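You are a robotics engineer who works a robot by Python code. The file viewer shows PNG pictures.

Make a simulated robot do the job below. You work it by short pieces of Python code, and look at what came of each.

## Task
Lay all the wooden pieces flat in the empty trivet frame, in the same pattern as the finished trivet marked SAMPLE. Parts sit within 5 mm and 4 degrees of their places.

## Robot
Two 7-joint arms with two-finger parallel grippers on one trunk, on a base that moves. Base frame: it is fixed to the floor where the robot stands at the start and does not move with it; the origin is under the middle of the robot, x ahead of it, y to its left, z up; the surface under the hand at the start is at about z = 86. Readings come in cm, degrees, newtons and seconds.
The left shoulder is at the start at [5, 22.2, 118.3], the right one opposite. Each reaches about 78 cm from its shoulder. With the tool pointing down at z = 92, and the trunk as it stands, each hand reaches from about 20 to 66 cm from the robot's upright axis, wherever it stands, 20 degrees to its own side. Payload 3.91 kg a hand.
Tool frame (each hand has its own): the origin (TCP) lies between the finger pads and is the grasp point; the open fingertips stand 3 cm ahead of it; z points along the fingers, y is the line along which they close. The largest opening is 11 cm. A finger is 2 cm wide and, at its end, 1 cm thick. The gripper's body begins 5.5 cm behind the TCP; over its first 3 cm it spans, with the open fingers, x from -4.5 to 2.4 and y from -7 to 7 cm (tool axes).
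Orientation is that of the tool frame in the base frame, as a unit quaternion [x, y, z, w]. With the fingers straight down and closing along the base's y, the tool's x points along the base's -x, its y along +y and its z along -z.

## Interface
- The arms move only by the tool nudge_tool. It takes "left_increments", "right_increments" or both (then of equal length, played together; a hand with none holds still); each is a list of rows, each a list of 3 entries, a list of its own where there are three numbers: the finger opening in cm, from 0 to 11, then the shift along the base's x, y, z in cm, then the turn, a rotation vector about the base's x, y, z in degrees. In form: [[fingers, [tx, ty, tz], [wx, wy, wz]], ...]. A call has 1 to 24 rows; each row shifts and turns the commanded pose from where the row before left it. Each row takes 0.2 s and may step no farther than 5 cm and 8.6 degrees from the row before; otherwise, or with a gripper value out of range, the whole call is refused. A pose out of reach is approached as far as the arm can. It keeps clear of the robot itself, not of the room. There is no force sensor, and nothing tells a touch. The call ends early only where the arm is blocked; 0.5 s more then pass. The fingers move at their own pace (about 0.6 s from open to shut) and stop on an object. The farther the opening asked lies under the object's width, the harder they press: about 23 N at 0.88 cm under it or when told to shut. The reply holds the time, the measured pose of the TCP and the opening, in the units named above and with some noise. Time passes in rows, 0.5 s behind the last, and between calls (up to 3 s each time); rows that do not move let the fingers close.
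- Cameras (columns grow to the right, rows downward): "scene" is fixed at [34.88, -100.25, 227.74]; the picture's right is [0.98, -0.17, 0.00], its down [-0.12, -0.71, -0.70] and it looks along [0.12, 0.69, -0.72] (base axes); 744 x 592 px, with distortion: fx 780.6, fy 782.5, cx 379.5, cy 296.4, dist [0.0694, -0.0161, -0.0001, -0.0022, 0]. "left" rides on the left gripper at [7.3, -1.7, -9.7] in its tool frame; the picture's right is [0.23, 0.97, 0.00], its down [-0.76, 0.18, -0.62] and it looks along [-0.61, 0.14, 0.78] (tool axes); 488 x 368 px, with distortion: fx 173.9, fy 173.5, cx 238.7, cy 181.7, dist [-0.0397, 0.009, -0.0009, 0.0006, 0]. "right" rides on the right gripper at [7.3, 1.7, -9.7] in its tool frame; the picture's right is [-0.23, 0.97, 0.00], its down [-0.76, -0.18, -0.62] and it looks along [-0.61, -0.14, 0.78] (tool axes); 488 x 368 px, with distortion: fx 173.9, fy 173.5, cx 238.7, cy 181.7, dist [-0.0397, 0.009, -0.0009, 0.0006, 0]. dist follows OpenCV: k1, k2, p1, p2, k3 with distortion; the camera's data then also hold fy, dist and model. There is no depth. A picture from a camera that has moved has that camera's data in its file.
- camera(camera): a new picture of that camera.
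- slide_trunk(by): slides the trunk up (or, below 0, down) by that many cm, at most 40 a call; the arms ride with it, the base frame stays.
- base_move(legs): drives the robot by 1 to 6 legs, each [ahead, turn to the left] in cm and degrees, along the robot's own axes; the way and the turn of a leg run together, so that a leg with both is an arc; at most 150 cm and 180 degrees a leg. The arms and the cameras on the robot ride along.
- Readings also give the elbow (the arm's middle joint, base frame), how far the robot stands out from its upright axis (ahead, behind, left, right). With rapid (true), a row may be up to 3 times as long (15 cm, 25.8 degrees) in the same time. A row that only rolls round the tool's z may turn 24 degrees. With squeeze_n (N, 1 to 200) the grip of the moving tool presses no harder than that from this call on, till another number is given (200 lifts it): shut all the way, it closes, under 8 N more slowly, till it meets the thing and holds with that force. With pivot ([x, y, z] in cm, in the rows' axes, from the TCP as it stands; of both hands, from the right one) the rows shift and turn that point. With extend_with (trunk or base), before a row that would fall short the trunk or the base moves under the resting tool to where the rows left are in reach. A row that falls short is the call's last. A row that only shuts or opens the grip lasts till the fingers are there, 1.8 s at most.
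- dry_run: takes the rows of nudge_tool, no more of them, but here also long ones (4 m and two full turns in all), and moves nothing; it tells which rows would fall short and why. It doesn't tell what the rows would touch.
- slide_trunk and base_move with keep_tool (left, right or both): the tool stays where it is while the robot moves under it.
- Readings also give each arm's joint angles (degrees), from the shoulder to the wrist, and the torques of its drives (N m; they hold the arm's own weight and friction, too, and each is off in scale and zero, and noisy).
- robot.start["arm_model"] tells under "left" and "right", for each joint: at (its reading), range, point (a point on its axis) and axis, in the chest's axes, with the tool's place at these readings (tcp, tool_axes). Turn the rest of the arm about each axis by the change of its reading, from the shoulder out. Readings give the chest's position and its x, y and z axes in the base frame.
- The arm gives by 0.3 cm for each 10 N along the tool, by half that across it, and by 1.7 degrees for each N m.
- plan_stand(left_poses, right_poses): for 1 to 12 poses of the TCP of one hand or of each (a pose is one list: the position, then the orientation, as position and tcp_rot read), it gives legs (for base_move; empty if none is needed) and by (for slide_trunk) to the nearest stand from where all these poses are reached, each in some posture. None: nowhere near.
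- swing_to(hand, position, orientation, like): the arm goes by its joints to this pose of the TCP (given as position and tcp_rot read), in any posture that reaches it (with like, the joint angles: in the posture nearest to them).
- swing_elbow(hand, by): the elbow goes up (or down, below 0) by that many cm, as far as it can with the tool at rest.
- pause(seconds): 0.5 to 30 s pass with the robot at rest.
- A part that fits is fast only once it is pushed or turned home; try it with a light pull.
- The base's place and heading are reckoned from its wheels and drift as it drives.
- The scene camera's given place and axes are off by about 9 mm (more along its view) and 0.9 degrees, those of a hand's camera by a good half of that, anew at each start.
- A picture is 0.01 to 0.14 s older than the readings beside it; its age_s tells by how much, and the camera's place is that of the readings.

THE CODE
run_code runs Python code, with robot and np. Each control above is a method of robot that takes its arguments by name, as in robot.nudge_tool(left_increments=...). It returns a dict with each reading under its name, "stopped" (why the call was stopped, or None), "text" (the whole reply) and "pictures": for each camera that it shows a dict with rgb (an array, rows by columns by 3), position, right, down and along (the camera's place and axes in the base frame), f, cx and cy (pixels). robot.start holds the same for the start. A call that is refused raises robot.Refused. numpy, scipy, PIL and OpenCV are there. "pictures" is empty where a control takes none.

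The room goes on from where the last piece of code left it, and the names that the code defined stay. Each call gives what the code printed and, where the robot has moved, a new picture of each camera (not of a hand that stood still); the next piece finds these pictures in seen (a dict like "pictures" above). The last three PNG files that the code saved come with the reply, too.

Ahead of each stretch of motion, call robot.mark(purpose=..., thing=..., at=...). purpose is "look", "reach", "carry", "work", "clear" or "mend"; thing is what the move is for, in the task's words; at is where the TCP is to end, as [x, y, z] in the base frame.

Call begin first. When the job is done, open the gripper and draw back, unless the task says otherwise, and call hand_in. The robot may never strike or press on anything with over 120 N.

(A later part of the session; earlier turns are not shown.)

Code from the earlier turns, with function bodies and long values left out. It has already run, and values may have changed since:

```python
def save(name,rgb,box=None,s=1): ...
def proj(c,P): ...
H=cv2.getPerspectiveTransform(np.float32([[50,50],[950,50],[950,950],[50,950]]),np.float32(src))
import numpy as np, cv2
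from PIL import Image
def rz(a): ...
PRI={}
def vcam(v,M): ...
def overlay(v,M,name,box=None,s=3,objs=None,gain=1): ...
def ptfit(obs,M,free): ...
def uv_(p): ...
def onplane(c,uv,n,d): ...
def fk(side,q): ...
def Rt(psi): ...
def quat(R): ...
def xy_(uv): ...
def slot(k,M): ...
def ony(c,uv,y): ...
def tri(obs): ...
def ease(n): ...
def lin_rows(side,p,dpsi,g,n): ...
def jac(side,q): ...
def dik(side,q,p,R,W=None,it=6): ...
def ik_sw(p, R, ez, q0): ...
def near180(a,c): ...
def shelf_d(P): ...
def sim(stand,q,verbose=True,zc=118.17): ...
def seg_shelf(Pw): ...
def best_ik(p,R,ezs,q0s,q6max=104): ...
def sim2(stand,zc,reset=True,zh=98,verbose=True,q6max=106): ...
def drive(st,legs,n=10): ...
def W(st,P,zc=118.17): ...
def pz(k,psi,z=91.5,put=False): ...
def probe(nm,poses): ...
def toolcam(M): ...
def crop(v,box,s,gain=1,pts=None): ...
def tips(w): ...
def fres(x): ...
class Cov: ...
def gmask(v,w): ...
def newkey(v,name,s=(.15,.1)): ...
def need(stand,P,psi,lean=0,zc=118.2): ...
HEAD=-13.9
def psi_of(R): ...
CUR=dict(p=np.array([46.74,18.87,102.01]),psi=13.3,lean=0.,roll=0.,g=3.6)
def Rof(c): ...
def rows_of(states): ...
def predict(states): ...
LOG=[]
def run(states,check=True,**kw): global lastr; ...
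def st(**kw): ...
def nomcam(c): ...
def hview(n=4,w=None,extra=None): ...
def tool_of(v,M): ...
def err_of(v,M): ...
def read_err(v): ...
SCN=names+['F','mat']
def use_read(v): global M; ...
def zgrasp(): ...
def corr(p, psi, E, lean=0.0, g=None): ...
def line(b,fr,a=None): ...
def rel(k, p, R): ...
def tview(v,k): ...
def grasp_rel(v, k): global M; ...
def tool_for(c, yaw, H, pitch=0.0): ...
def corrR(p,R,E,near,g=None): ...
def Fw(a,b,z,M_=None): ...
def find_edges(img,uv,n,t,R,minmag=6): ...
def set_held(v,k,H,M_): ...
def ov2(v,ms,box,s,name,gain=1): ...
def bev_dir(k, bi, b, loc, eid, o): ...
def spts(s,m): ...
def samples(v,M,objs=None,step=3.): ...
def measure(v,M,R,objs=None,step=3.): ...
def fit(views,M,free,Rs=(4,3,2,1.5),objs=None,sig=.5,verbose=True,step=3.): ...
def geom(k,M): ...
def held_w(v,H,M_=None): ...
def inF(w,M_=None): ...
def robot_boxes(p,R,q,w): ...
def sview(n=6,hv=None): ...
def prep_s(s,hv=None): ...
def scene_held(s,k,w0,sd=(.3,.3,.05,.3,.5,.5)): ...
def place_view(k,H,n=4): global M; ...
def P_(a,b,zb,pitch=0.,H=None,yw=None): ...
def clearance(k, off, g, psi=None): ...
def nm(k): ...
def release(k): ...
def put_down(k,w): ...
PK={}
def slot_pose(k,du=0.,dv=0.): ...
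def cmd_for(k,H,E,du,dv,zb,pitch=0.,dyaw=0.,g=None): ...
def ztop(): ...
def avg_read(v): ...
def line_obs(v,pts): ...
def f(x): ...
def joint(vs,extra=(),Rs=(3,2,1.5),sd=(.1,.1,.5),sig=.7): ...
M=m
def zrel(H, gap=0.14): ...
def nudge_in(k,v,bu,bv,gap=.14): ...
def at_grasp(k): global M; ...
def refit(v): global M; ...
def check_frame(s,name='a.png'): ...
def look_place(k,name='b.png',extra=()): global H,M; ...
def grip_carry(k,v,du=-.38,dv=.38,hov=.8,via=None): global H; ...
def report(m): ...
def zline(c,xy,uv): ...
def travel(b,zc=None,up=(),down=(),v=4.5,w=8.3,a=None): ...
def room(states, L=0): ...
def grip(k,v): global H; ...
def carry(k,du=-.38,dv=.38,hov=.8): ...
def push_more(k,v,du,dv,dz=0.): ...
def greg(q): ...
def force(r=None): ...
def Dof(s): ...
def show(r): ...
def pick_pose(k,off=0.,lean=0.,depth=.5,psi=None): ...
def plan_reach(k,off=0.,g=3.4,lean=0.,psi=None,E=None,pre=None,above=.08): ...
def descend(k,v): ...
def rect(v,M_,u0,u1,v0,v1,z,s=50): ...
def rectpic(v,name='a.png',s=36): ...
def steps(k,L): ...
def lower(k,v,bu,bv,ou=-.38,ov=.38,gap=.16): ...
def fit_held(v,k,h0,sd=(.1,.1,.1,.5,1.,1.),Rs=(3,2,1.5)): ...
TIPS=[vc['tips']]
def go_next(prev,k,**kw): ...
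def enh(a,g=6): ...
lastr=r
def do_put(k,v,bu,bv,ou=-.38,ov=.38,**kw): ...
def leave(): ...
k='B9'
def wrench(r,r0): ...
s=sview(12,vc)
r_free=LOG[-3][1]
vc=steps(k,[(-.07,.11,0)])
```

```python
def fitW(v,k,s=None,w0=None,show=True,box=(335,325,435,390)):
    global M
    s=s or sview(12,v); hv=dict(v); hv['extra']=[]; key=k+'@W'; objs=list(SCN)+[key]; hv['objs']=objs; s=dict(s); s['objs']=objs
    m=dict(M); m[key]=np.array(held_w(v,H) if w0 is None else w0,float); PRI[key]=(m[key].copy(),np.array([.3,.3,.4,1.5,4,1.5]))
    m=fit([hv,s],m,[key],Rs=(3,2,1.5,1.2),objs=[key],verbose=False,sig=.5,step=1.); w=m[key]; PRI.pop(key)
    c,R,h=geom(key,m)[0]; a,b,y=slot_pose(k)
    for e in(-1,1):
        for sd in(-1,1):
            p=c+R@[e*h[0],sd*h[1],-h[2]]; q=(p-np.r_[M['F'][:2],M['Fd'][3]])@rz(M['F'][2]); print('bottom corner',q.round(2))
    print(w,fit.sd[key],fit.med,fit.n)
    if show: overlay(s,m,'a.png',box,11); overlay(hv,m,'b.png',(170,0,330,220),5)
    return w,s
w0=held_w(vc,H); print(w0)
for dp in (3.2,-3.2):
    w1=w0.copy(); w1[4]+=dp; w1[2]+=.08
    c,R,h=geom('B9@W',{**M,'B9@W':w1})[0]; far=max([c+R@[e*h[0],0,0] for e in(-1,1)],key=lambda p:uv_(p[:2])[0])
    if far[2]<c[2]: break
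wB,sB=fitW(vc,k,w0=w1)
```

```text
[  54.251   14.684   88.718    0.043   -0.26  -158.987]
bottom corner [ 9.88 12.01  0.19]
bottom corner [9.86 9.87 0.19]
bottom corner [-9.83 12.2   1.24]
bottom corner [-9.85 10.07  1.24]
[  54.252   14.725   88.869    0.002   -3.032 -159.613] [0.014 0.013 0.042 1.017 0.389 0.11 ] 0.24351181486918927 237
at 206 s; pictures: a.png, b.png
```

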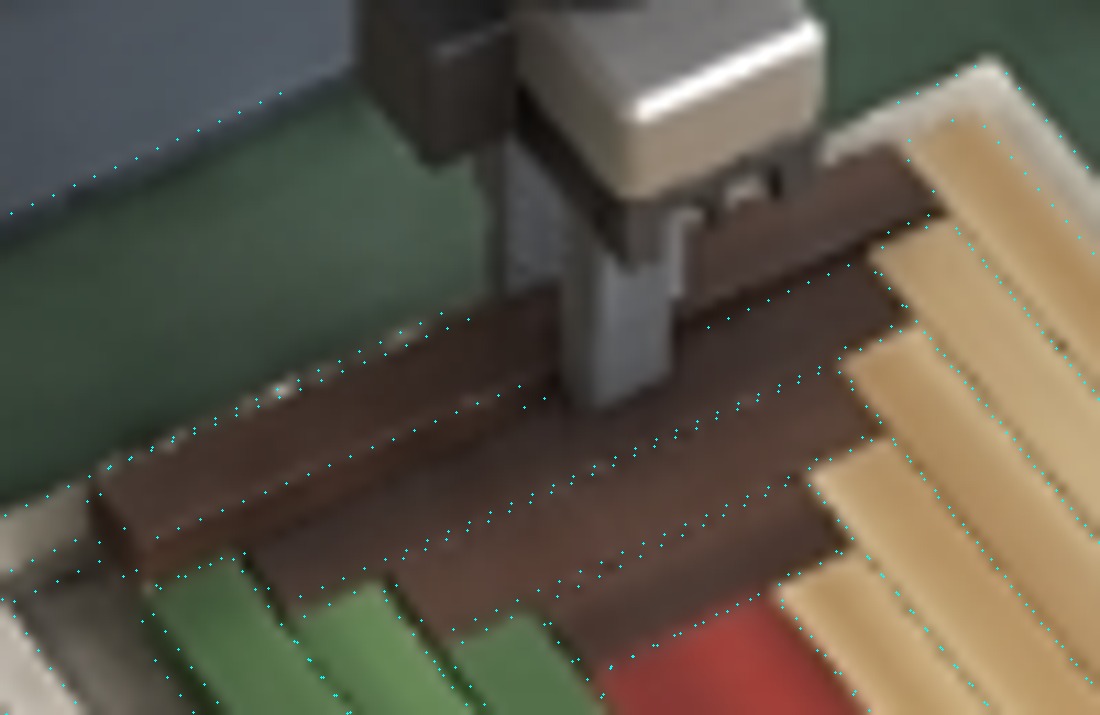

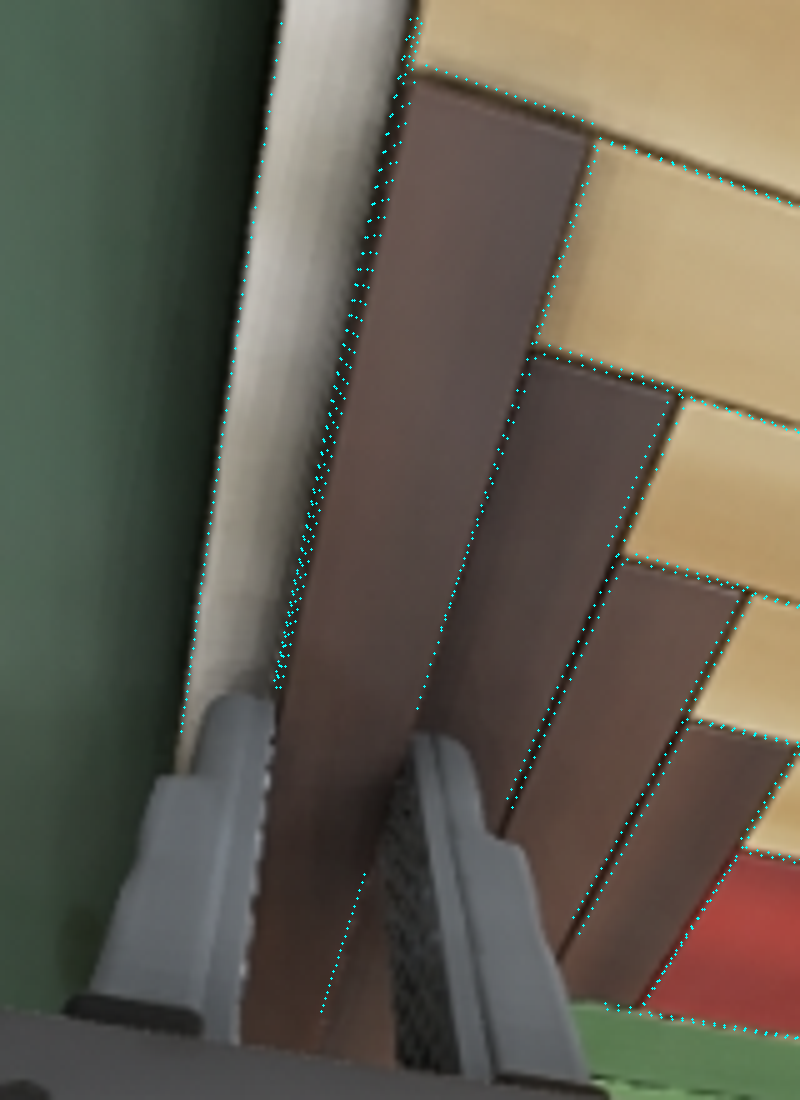

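```python
TIPS[0]=vc['tips']; pre=leave(); print([ (s['p']-CUR['p']).round(2).tolist()+[round(s['g'],2)] for s in pre])
robot.mark(purpose='clear',thing=nm('B9'),at=[float(x) for x in pre[-1]['p']])
run(pre[:-2],check=False)
vd=hview(); avg_read(vd); set_held(vd,k,H,M); M=fit([vd],M,[vd['key']],Rs=(4,3,2),verbose=False,sig=1.)
s=sview(12,vd); save('c.png',s['rgb'],(335,325,435,390),11); save('a.png',vd['rgb'],(170,0,330,220),5)
```

```text
[[0.0, 0.0, 0.0, np.float64(2.94)], [0.0, 0.0, 0.7, np.float64(2.94)], [0.0, 0.0, 2.0, np.float64(2.94)]]
stop None t 206.9 w 2.98 elbow [53. 23.] 114.58 q [79.5, 48.9, -89.1, 98.7, -97.7, 84.0, 85.3] chest 118.35 FORCE uv [ 0.5 -0.1]
   read-cmd [-0.08 -0.09  0.03 -0.09 -0.19 -0.42]
at 207 s; pictures: scene, left, c.png, a.png
```

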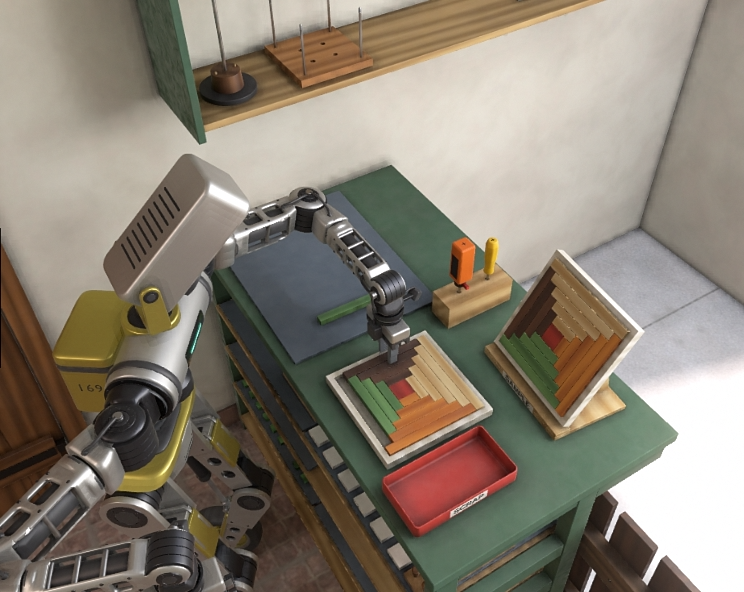

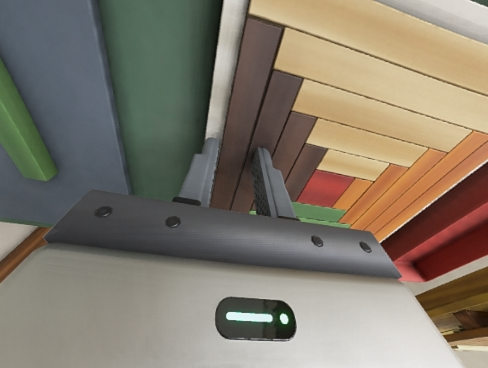

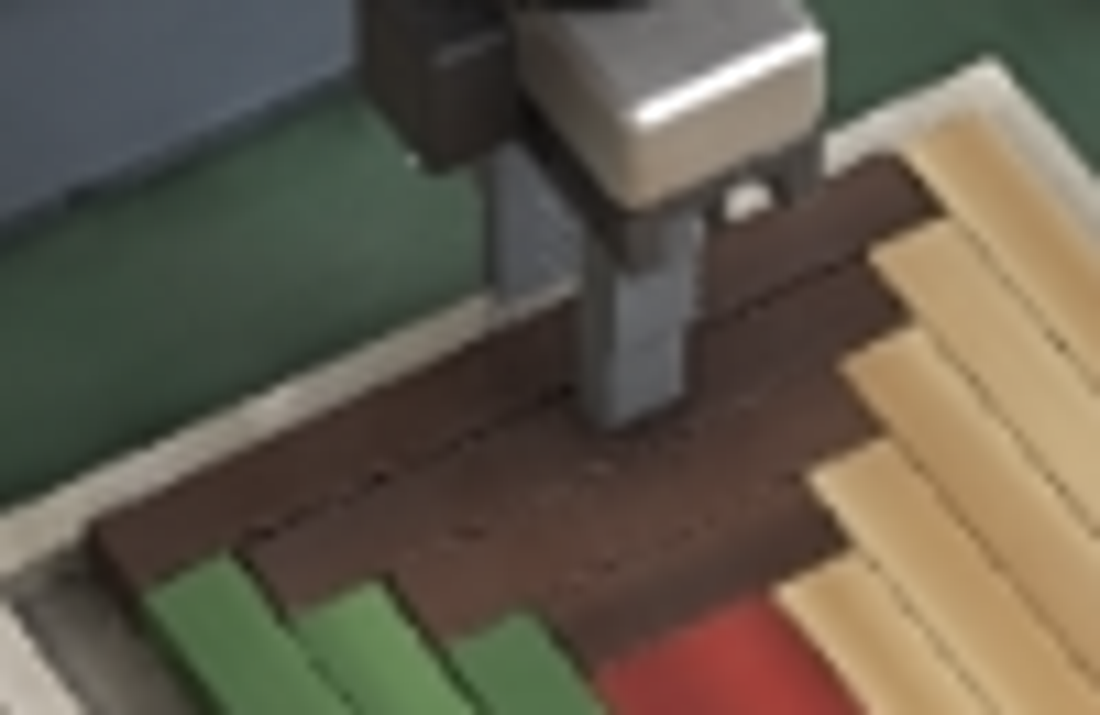

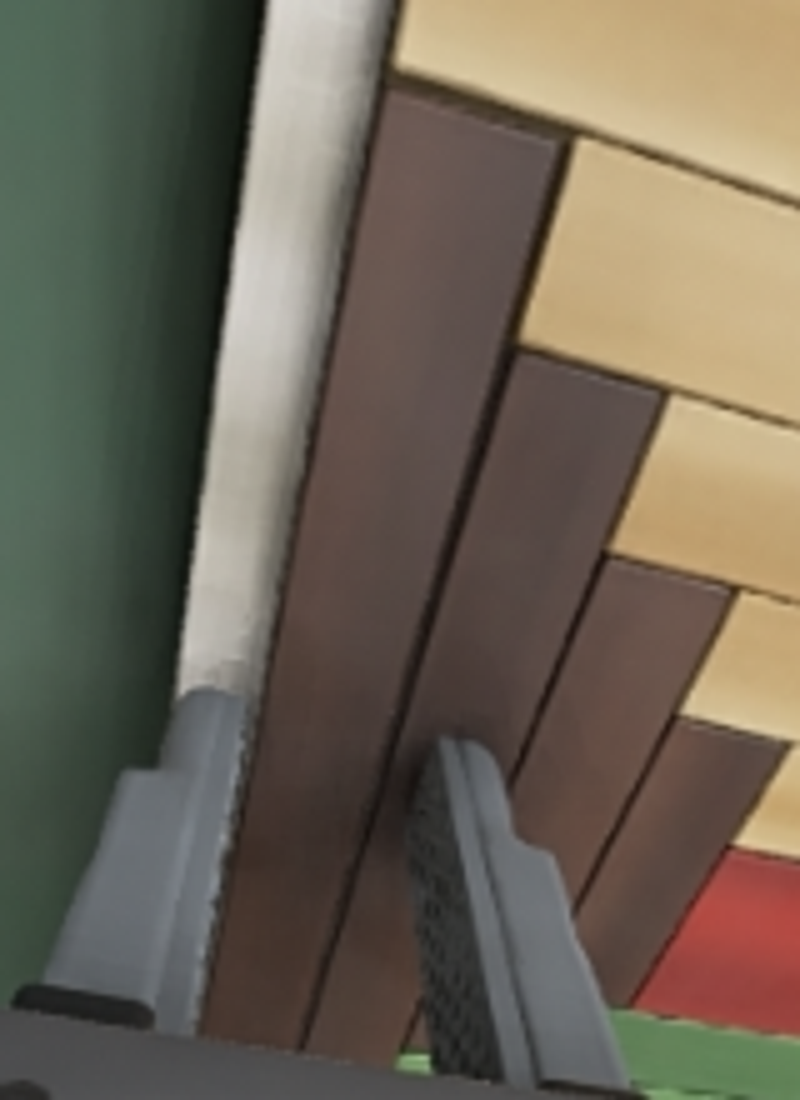

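```python
a,b,y=slot_pose('B9',-.03,.03); put_down('B9',np.r_[Fw(a,b,0)[:2],y])
M['B7@F']=np.r_[Fw(*slot_pose('B7',.1,0)[:2],0)[:2],y]; M['B5@F']=np.r_[Fw(*slot_pose('B5',.15,-.03)[:2],0)[:2],y]
vd['extra']=[]; vd['objs']=list(SCN); s=sview(8,vd); M=fit([vd],M,[vd['key']],Rs=(3,2),verbose=False,sig=1.); M=joint([vd,s]); report(M); rectpic(vd,'c.png')
k='G10'; up=pre[-2:]; sts=plan_reach(k,off=2.2,g=3.7,pre=up); print(len(sts),predict(sts),room(sts)); assert room(sts).min()>2
robot.mark(purpose='reach',thing=nm(k),at=[float(x) for x in pick_pose(k,2.2,psi=PK[k]['psi'])[0]])
run(sts); va=at_grasp(k); s=sview(8,va); check_frame(s)
```

```text
T11 -0.05 -0.01 0.2 | O10 0.19 -0.00 0.4 | T9 -0.00 -0.03 0.2 | O8 0.22 0.06 1.8 | T7 0.04 0.20 0.0 | O6 0.25 -0.01 0.6 | T5 0.10 0.16 0.1 | O4 0.29 -0.04 0.5 | T3 0.21 0.10 0.2 | O2 0.30 0.11 0.3 | R2 0.22 -0.06 0.5 | B3 0.24 -0.12 0.5 | G4 0.23 -0.12 1.1 | B5 0.19 0.00 -0.7 | G6 -0.02 -0.08 0.4 | B7 0.13 -0.12 0.1 | G8 0.01 -0.11 0.3 | B9 0.04 0.05 0.4
G10 finger clearance []
10 {'q': array([ 76.,  79., -90., 103., -96.,  77.,  59.]), 'margin': array([89., 67., 57., 39., 67., 29., 86.]), 'shelf': np.float64(12.4)} [ 9.4 11.  15.3 42.7]
pred {'q': array([ 76.,  79., -90., 103., -96.,  77.,  59.]), 'margin': array([89., 67., 57., 39., 67., 29., 86.]), 'shelf': np.float64(12.4)}
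stop None t 209.4 w 3.71 elbow [46. 36.] 116.28 q [73.8, 78.7, -87.4, 102.7, -96.2, 77.8, 58.8] chest 118.35 FORCE uv [0.2 0.1]
   read-cmd [ 0.01 -0.19  0.06  0.03 -0.19 -0.41]
read-cmd [-0.107 -0.206  0.029  0.068 -0.183 -0.434] seen-cmd [-0.009 -0.194  0.013  0.099 -0.228 -0.429] 
| to grasp (tool axes) [ 0.02  -0.092  0.013] [-0.141 -0.19  -0.329]
scene: frame moved [0.005 0.015 0.048]
  T11 0.01 -0.04 0.6 | O10 0.22 -0.02 0.4 | T9 -0.01 -0.05 0.2 | O8 0.22 -0.06 1.4 | T7 0.01 0.09 -0.0 | O6 0.26 -0.02 0.5 | T5 0.05 0.04 0.1 | O4 0.27 0.01 0.4 | T3 0.10 -0.02 0.0 | O2 0.31 -0.01 0.3 | R2 0.24 -0.06 0.3 | B3 0.21 -0.14 0.4 | G4 0.14 -0.13 1.3 | B5 0.19 -0.11 -0.7 | G6 -0.02 -0.08 0.3 | B7 0.15 -0.06 0.7 | G8 0.00 -0.11 0.2 | B9 0.08 0.06 0.1
at 209 s; pictures: scene, left, c.png, a.png
```

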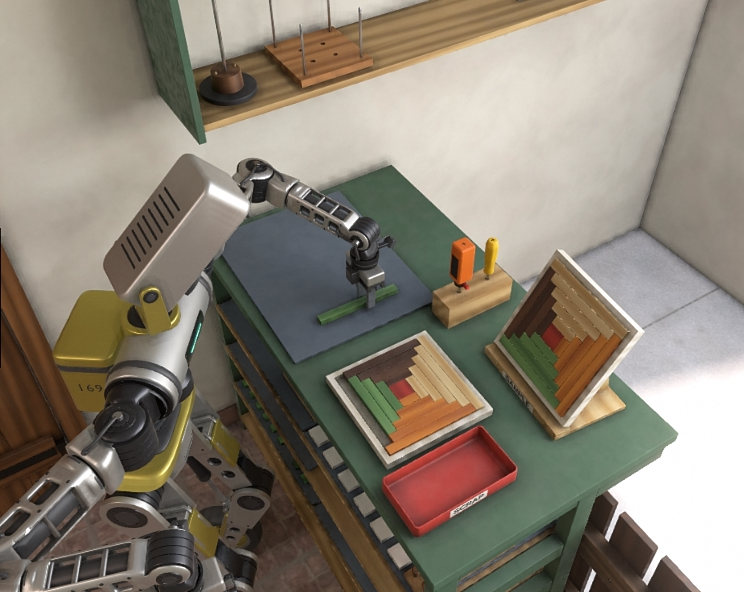

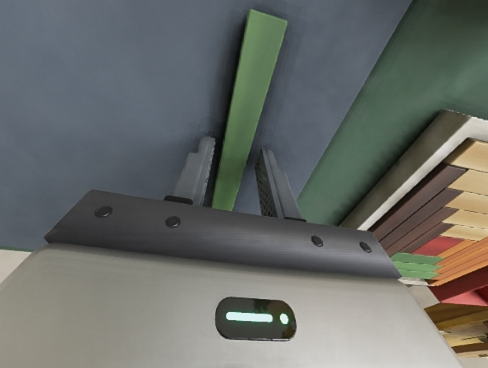

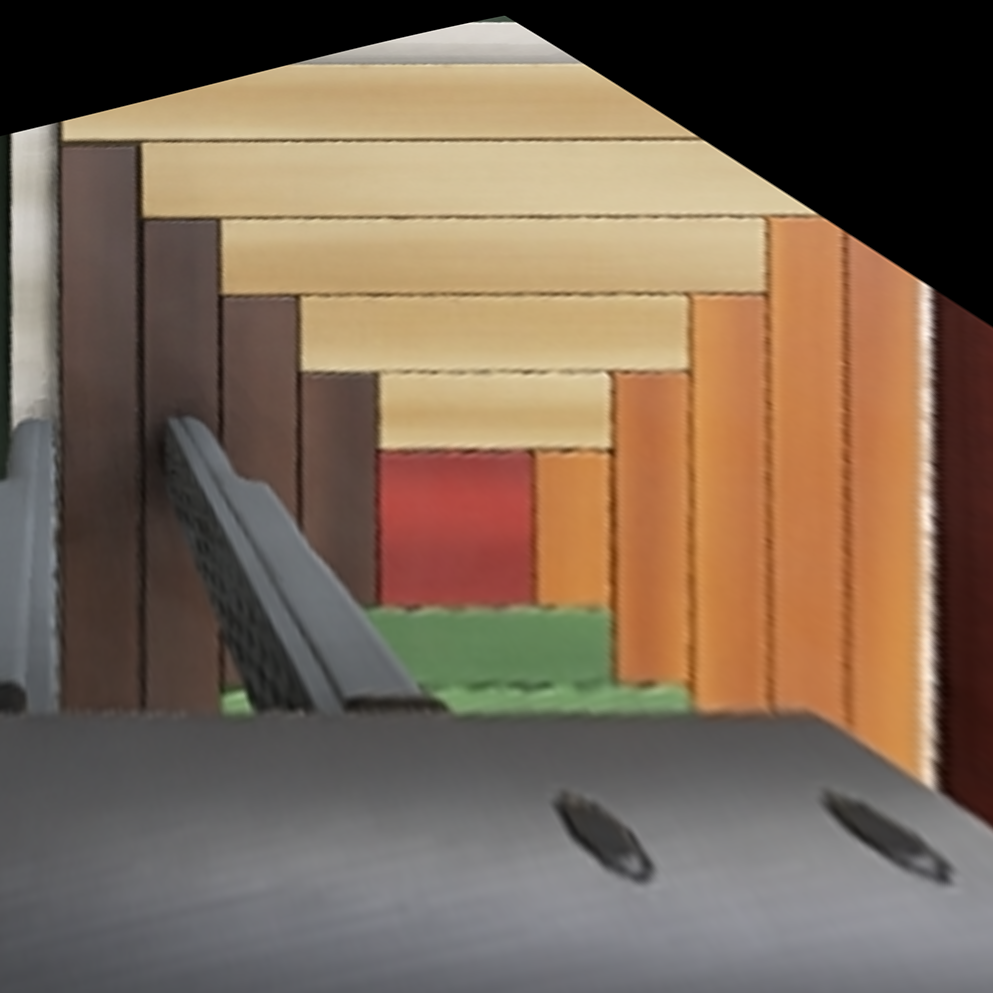

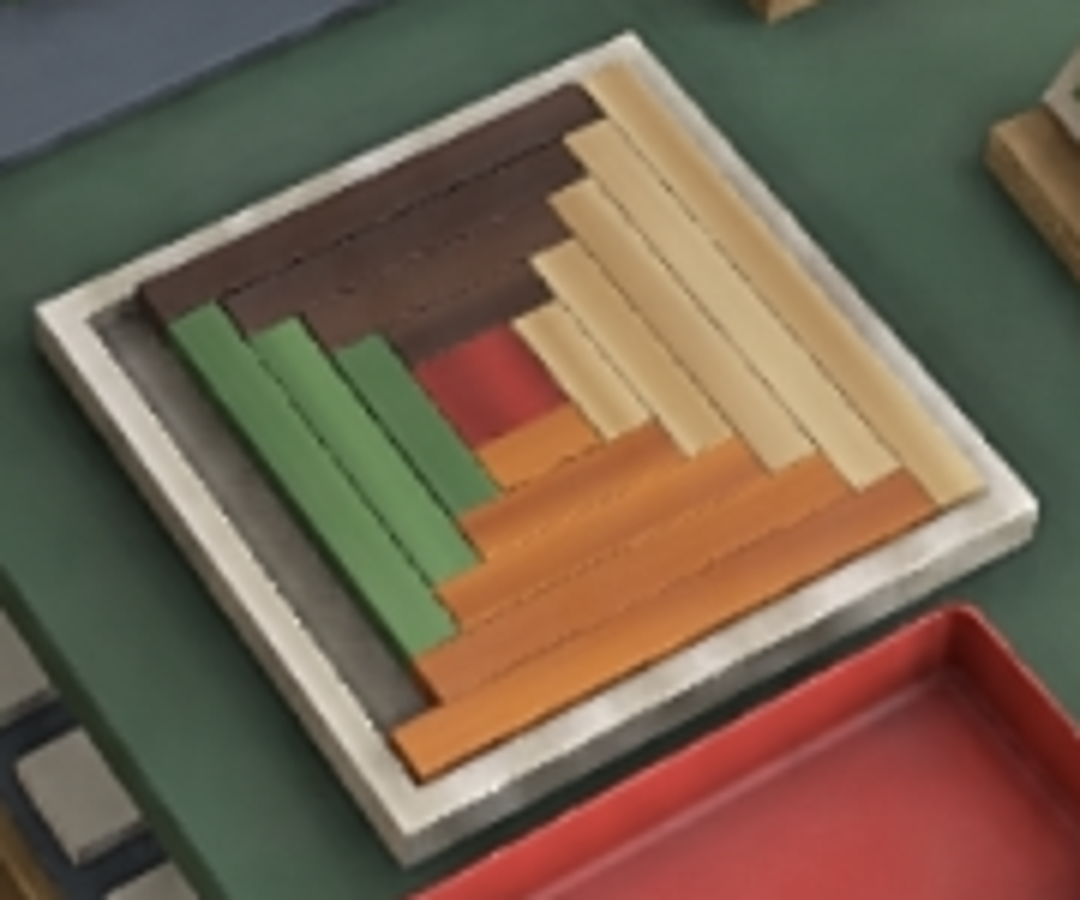

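```python
v2=grip(k,va); vb=carry(k,-.45,.45,.75); rectpic(vb,'a.png'); r_free=lastr; save('c.png',vb['scene']['rgb'],(320,325,500,475),6)
```

```text
stop None t 209.9 w 2.08 elbow [46. 36.] 116.28 q [73.8, 78.7, -87.4, 102.7, -96.2, 77.8, 58.8] chest 118.35 FORCE uv [ 0.  -0.2]
   read-cmd [-0.01 -0.18  0.05  0.03 -0.19 -0.41]
in tool [-2.212  0.019  3.157 -0.169 -0.033 -0.128] depth 0.62
room [ 7.1  3.3 13.1 42.7]
pred {'q': array([ 80.,  25., -89., 100., -99.,  88.,  20.]), 'margin': array([ 89.,  48.,  58.,  31.,  65.,  25., 113.]), 'shelf': np.float64(12.6)}
stop None t 213.3 w 2.08 elbow [53. 10.] 114.51 q [82.3, 25.3, -91.7, 100.5, -97.4, 86.1, 20.2] chest 118.49 FORCE uv [0.3 0.2]
   read-cmd [-0.14 -0.12  0.01 -0.27  0.21 -0.25]
held change [ 0.002  0.037 -0.012  0.023 -0.     0.183] loose [-0.037  0.039 -0.349  0.047 -0.481 -0.201]
read-cmd [-0.217 -0.137  0.052 -0.267  0.13  -0.27 ] 
seen-cmd [-0.154 -0.072 -0.073 -0.288  0.21  -0.214] med 0.22 3100 frame [-0.006  0.011  0.168]
  T11 0.02 0.04 0.2 | O10 0.21 -0.02 0.3 | T9 -0.01 -0.04 -0.3 | O8 0.25 0.06 0.1 | T7 0.02 -0.00 -0.5 | O6 0.22 -0.00 0.2 | T5 0.08 -0.01 -0.2 | O4 0.24 0.00 0.8 | T3 0.17 -0.04 -1.0 | O2 0.27 -0.02 0.2 | R2 0.28 -0.11 0.2 | B3 0.26 -0.14 0.2 | G4 0.21 -0.12 0.9 | B5 0.24 -0.06 -0.4 | G6 0.11 -0.08 0.2 | B7 0.20 0.03 0.4 | G8 0.12 -0.02 0.2 | B9 0.18 0.02 0.1
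PIECE: du -0.64 dv 0.53 bottom over floor 2.16 roll 0.5 pitch 0.1 yaw -0.52 | tips over strips 1.53
at 213 s; pictures: scene, left, b.png, a.png, c.png
```

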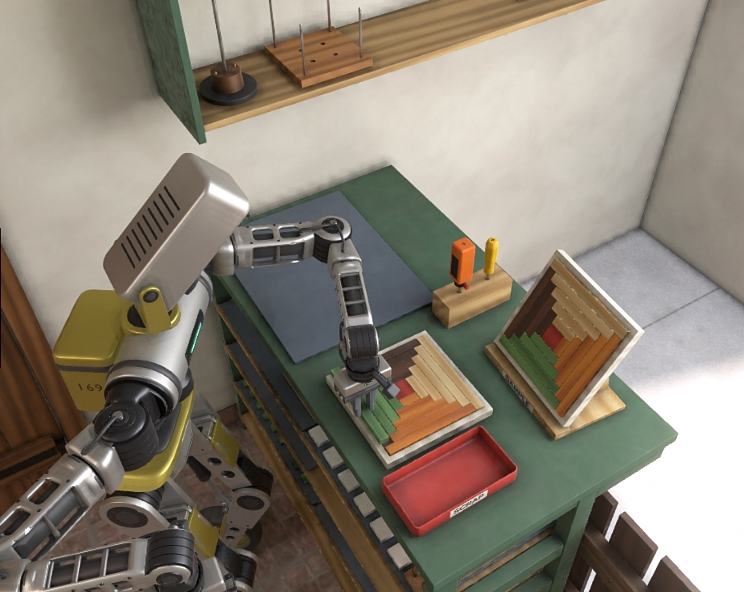

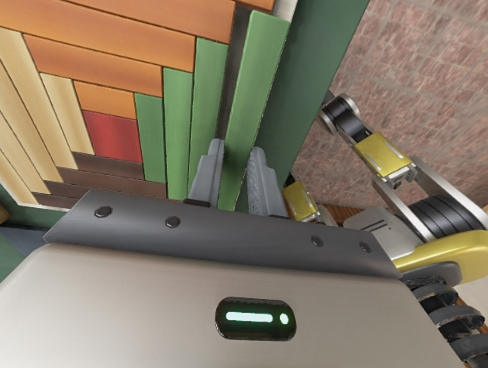

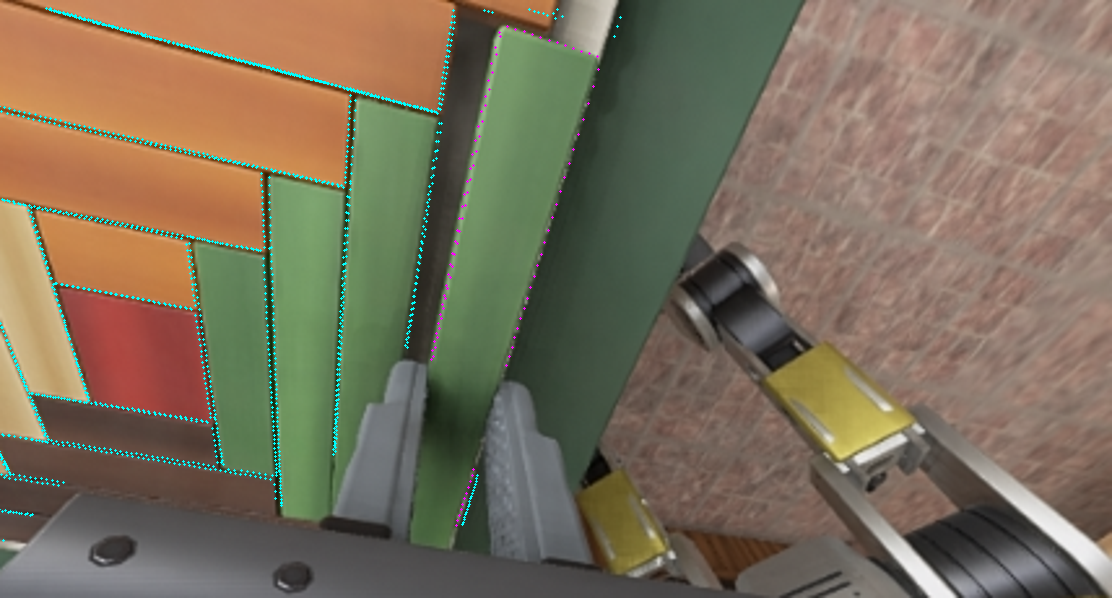

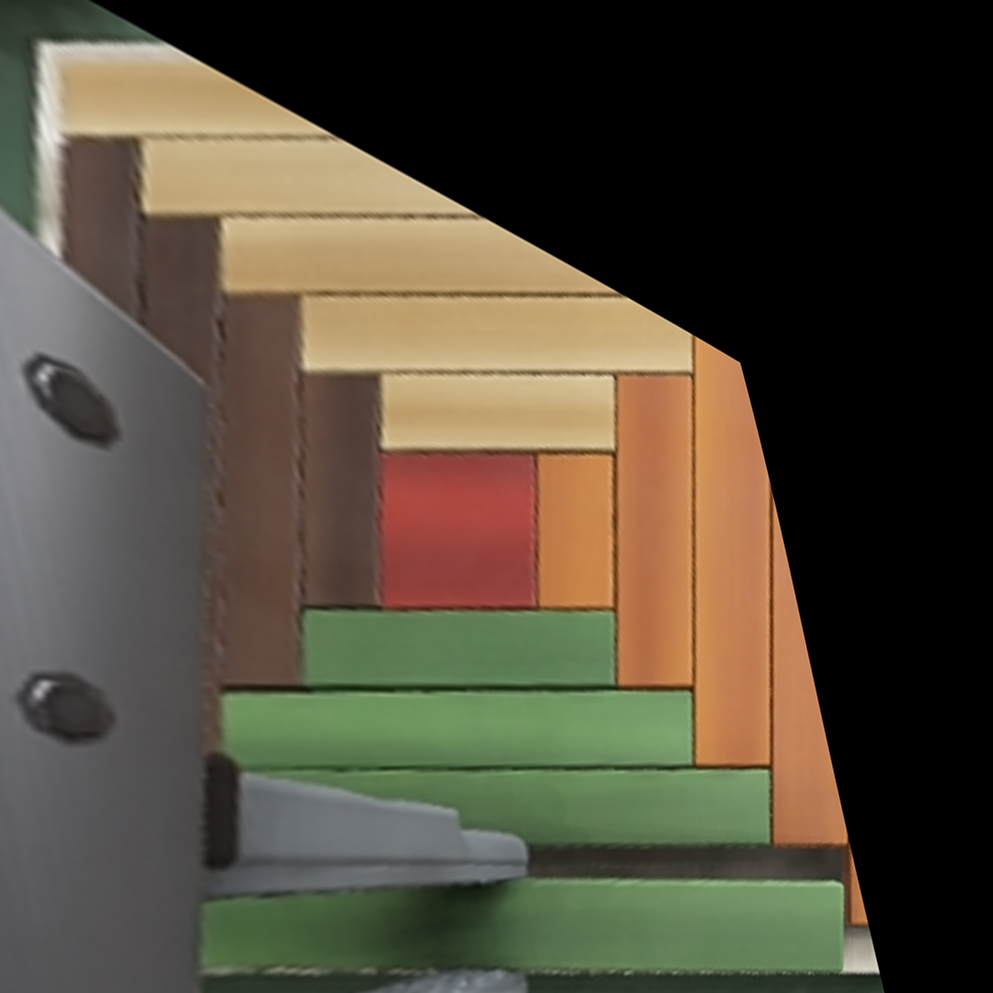

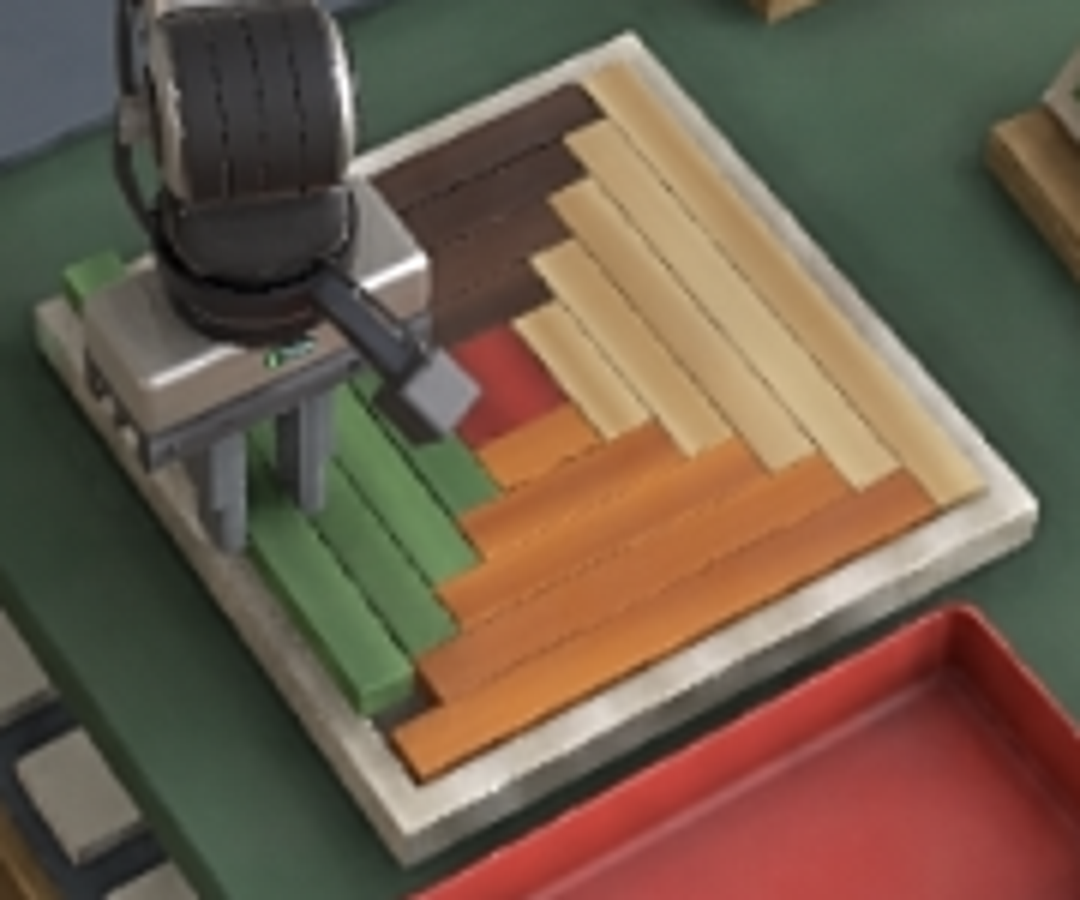

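```python
print(held_w(vb,H))
s=sview(12,vb); print(len(s['extra']))
wG,sG=fitW(vb,k,s=s,box=(320,355,420,460))
```

```text
[ 46.685   1.74   90.314   0.492   0.059 110.593]
7
bottom corner [-10.7   -9.34   2.01]
bottom corner [-12.84  -9.33   2.04]
bottom corner [-10.62  12.6    2.39]
bottom corner [-12.75  12.61   2.42]
[ 46.624   1.708  90.371   0.797  -0.989 110.902] [0.018 0.01  0.089 1.005 0.652 0.138] 0.12202616949677095 246
at 213 s; pictures: a.png, b.png
```

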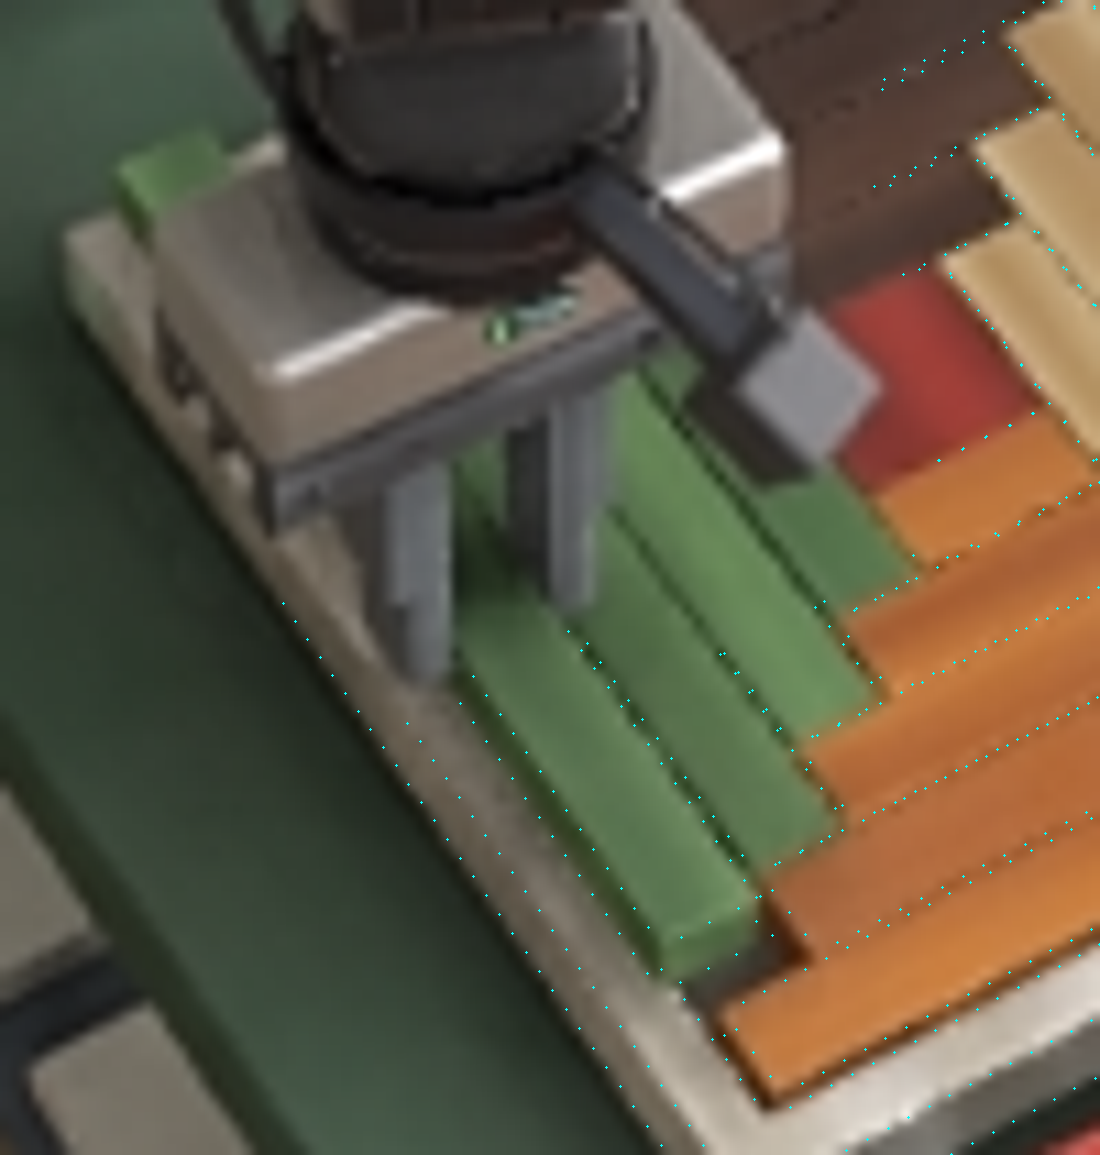

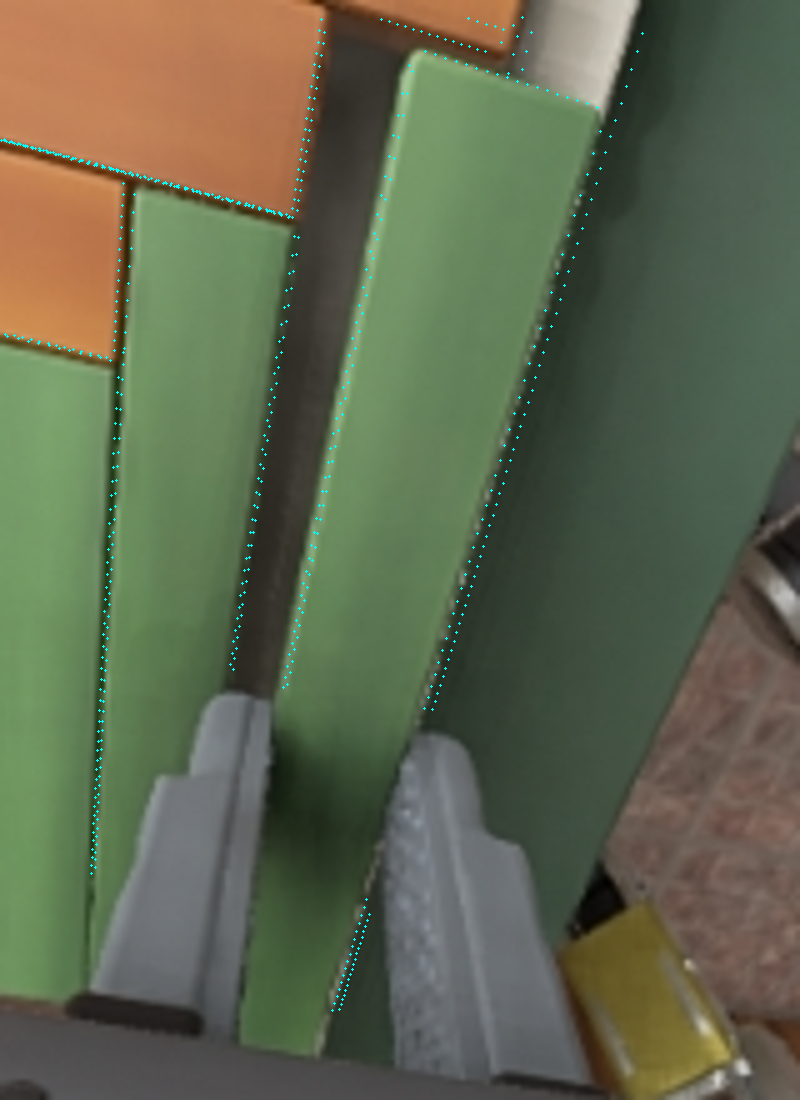

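```python
w=held_w(vb,H); m={**M,'G10@W':w}; c,R,h=geom('G10@W',m)[0]
im=np.array(Image.fromarray(s['rgb']).crop((325,360,355,385)).resize((900,750),Image.BICUBIC))
im2=np.array(Image.fromarray(s['rgb']).crop((370,430,400,455)).resize((900,750),Image.BICUBIC))
for e,img,o in((1,im,(325,360)),(-1,im2,(370,430))):
  for dz,col in((0,(255,0,255)),(.3,(0,255,255))):
    P=np.array([c+R@[e*h[0]-e*l,sd*h[1],h[2]]+[0,0,dz] for l,sd in((2,1),(0,1),(0,-1),(2,-1))]); uv=(proj(vcam(s,M),P)+.5-o)*30-.5
    cv2.polylines(img,[uv.round().astype(np.int32)],False,col,1)
Image.fromarray(im).save('a.png'); Image.fromarray(im2).save('b.png')
```

```text
at 213 s; pictures: a.png, b.png
```

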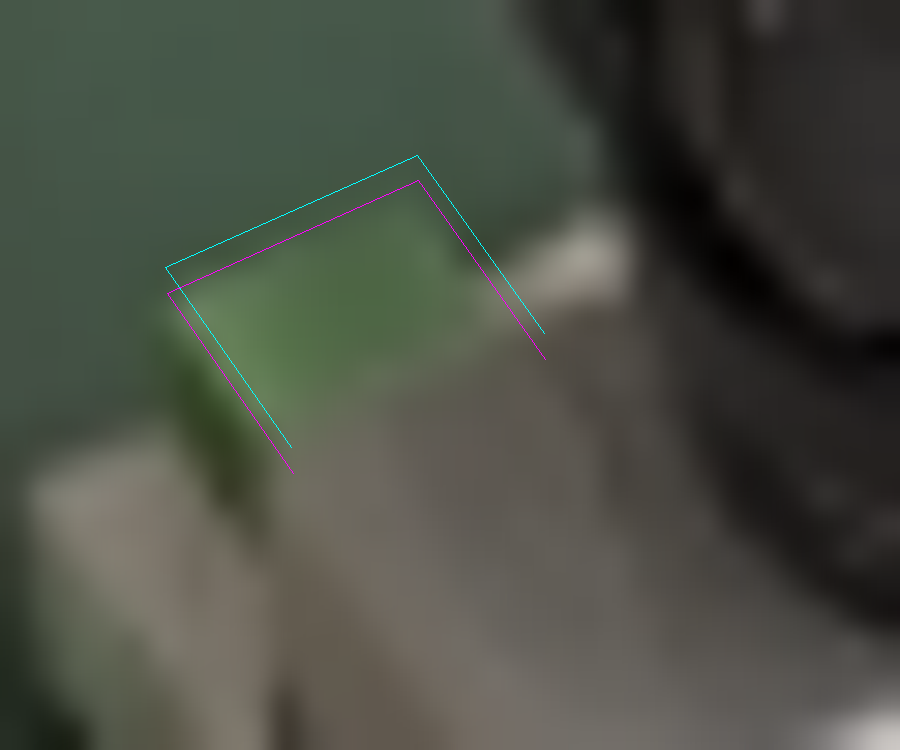

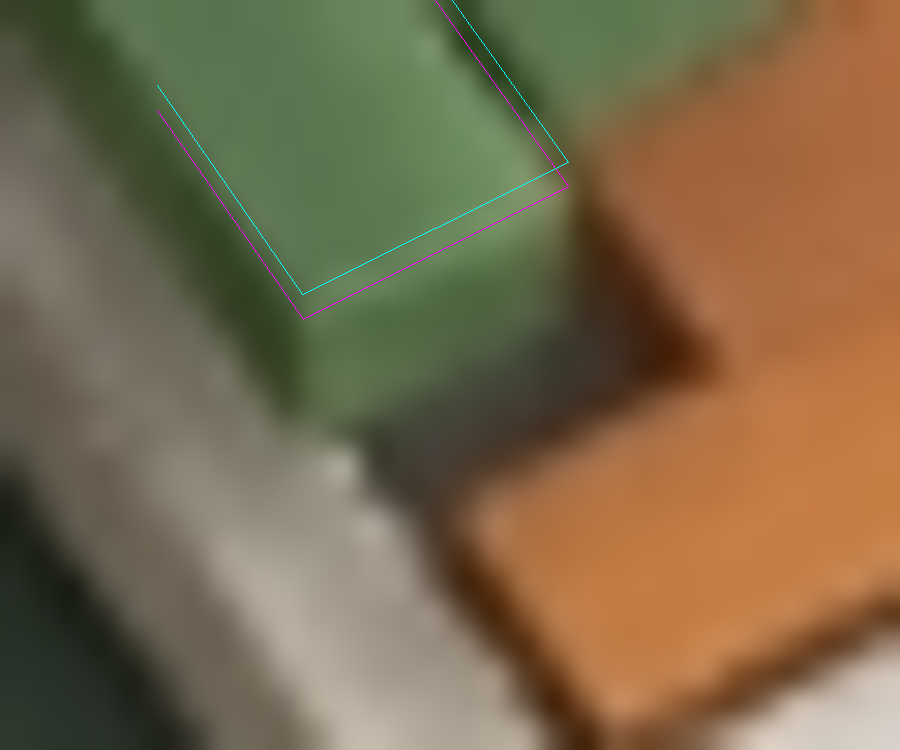

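```python
E=err_of(vb,M); E2=E+[-.08,0,.02,.25,-.03,0]; E1=(E+E2)/2; zb=M['Fd'][3]+1.16
print(E,E2)
sts=[cmd_for(k,H,E1,-.4,.4,ztop()+.1),cmd_for(k,H,E1,-.35,.35,zb),cmd_for(k,H,E2,-.1,.05,zb),cmd_for(k,H,E2,.12,-.02,zb)]
run(sts); vc=look_place(k); print(wrench(lastr,r_free)); rectpic(vc,'a.png'); save('c.png',vc['scene']['rgb'],(320,355,420,470),9)
```

```text
[-0.154 -0.072 -0.073 -0.288  0.21  -0.214] [-0.234 -0.072 -0.053 -0.038  0.18  -0.214]
pred {'q': array([ 81.,  25., -93.,  98., -99.,  85.,  19.]), 'margin': array([ 88.,  48.,  54.,  44.,  65.,  29., 152.]), 'shelf': np.float64(26.7)}
stop None t 214.3 w 2.08 elbow [53. 10.] 114.13 q [81.5, 24.6, -92.3, 98.0, -98.4, 85.2, 18.8] chest 118.49 FORCE uv [ 1.6 -3.3]
   read-cmd [-0.2   0.02 -0.05 -0.19  0.3  -0.28]
held change [ 0.002  0.003 -0.001  0.004 -0.018 -0.25 ] loose [ 0.005  0.003 -0.031  0.021 -0.576 -0.19 ]
read-cmd [-0.231 -0.036  0.069 -0.153  0.223 -0.358] 
seen-cmd [-0.311 -0.049  0.04  -0.151  0.315 -0.44 ] med 0.23 2879 frame [ 0.021 -0.002  0.05 ]
  T11 0.00 0.03 0.2 | O10 0.06 -0.00 0.4 | T9 -0.03 -0.03 -0.4 | O8 0.23 0.08 -0.1 | T7 0.01 -0.01 -0.6 | O6 0.11 0.04 0.4 | T5 0.06 -0.04 -0.2 | O4 0.21 -0.02 0.7 | T3 0.10 -0.07 -0.5 | O2 0.24 -0.05 0.1 | R2 0.25 -0.12 0.1 | B3 0.24 0.03 0.1 | G4 0.13 -0.13 0.9 | B5 0.24 -0.08 -0.4 | G6 0.04 -0.12 0.1 | B7 0.21 0.05 0.4 | G8 0.04 0.02 0.0 | B9 0.18 0.03 0.0
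PIECE: du 0.07 dv 0.04 bottom over floor 1.24 roll 0.2 pitch 0.0 yaw 0.16 | tips over strips 0.62
[ 1.97 -5.69 -1.34  0.51  0.16  0.07]
at 214 s; pictures: scene, left, b.png, a.png, c.png
```

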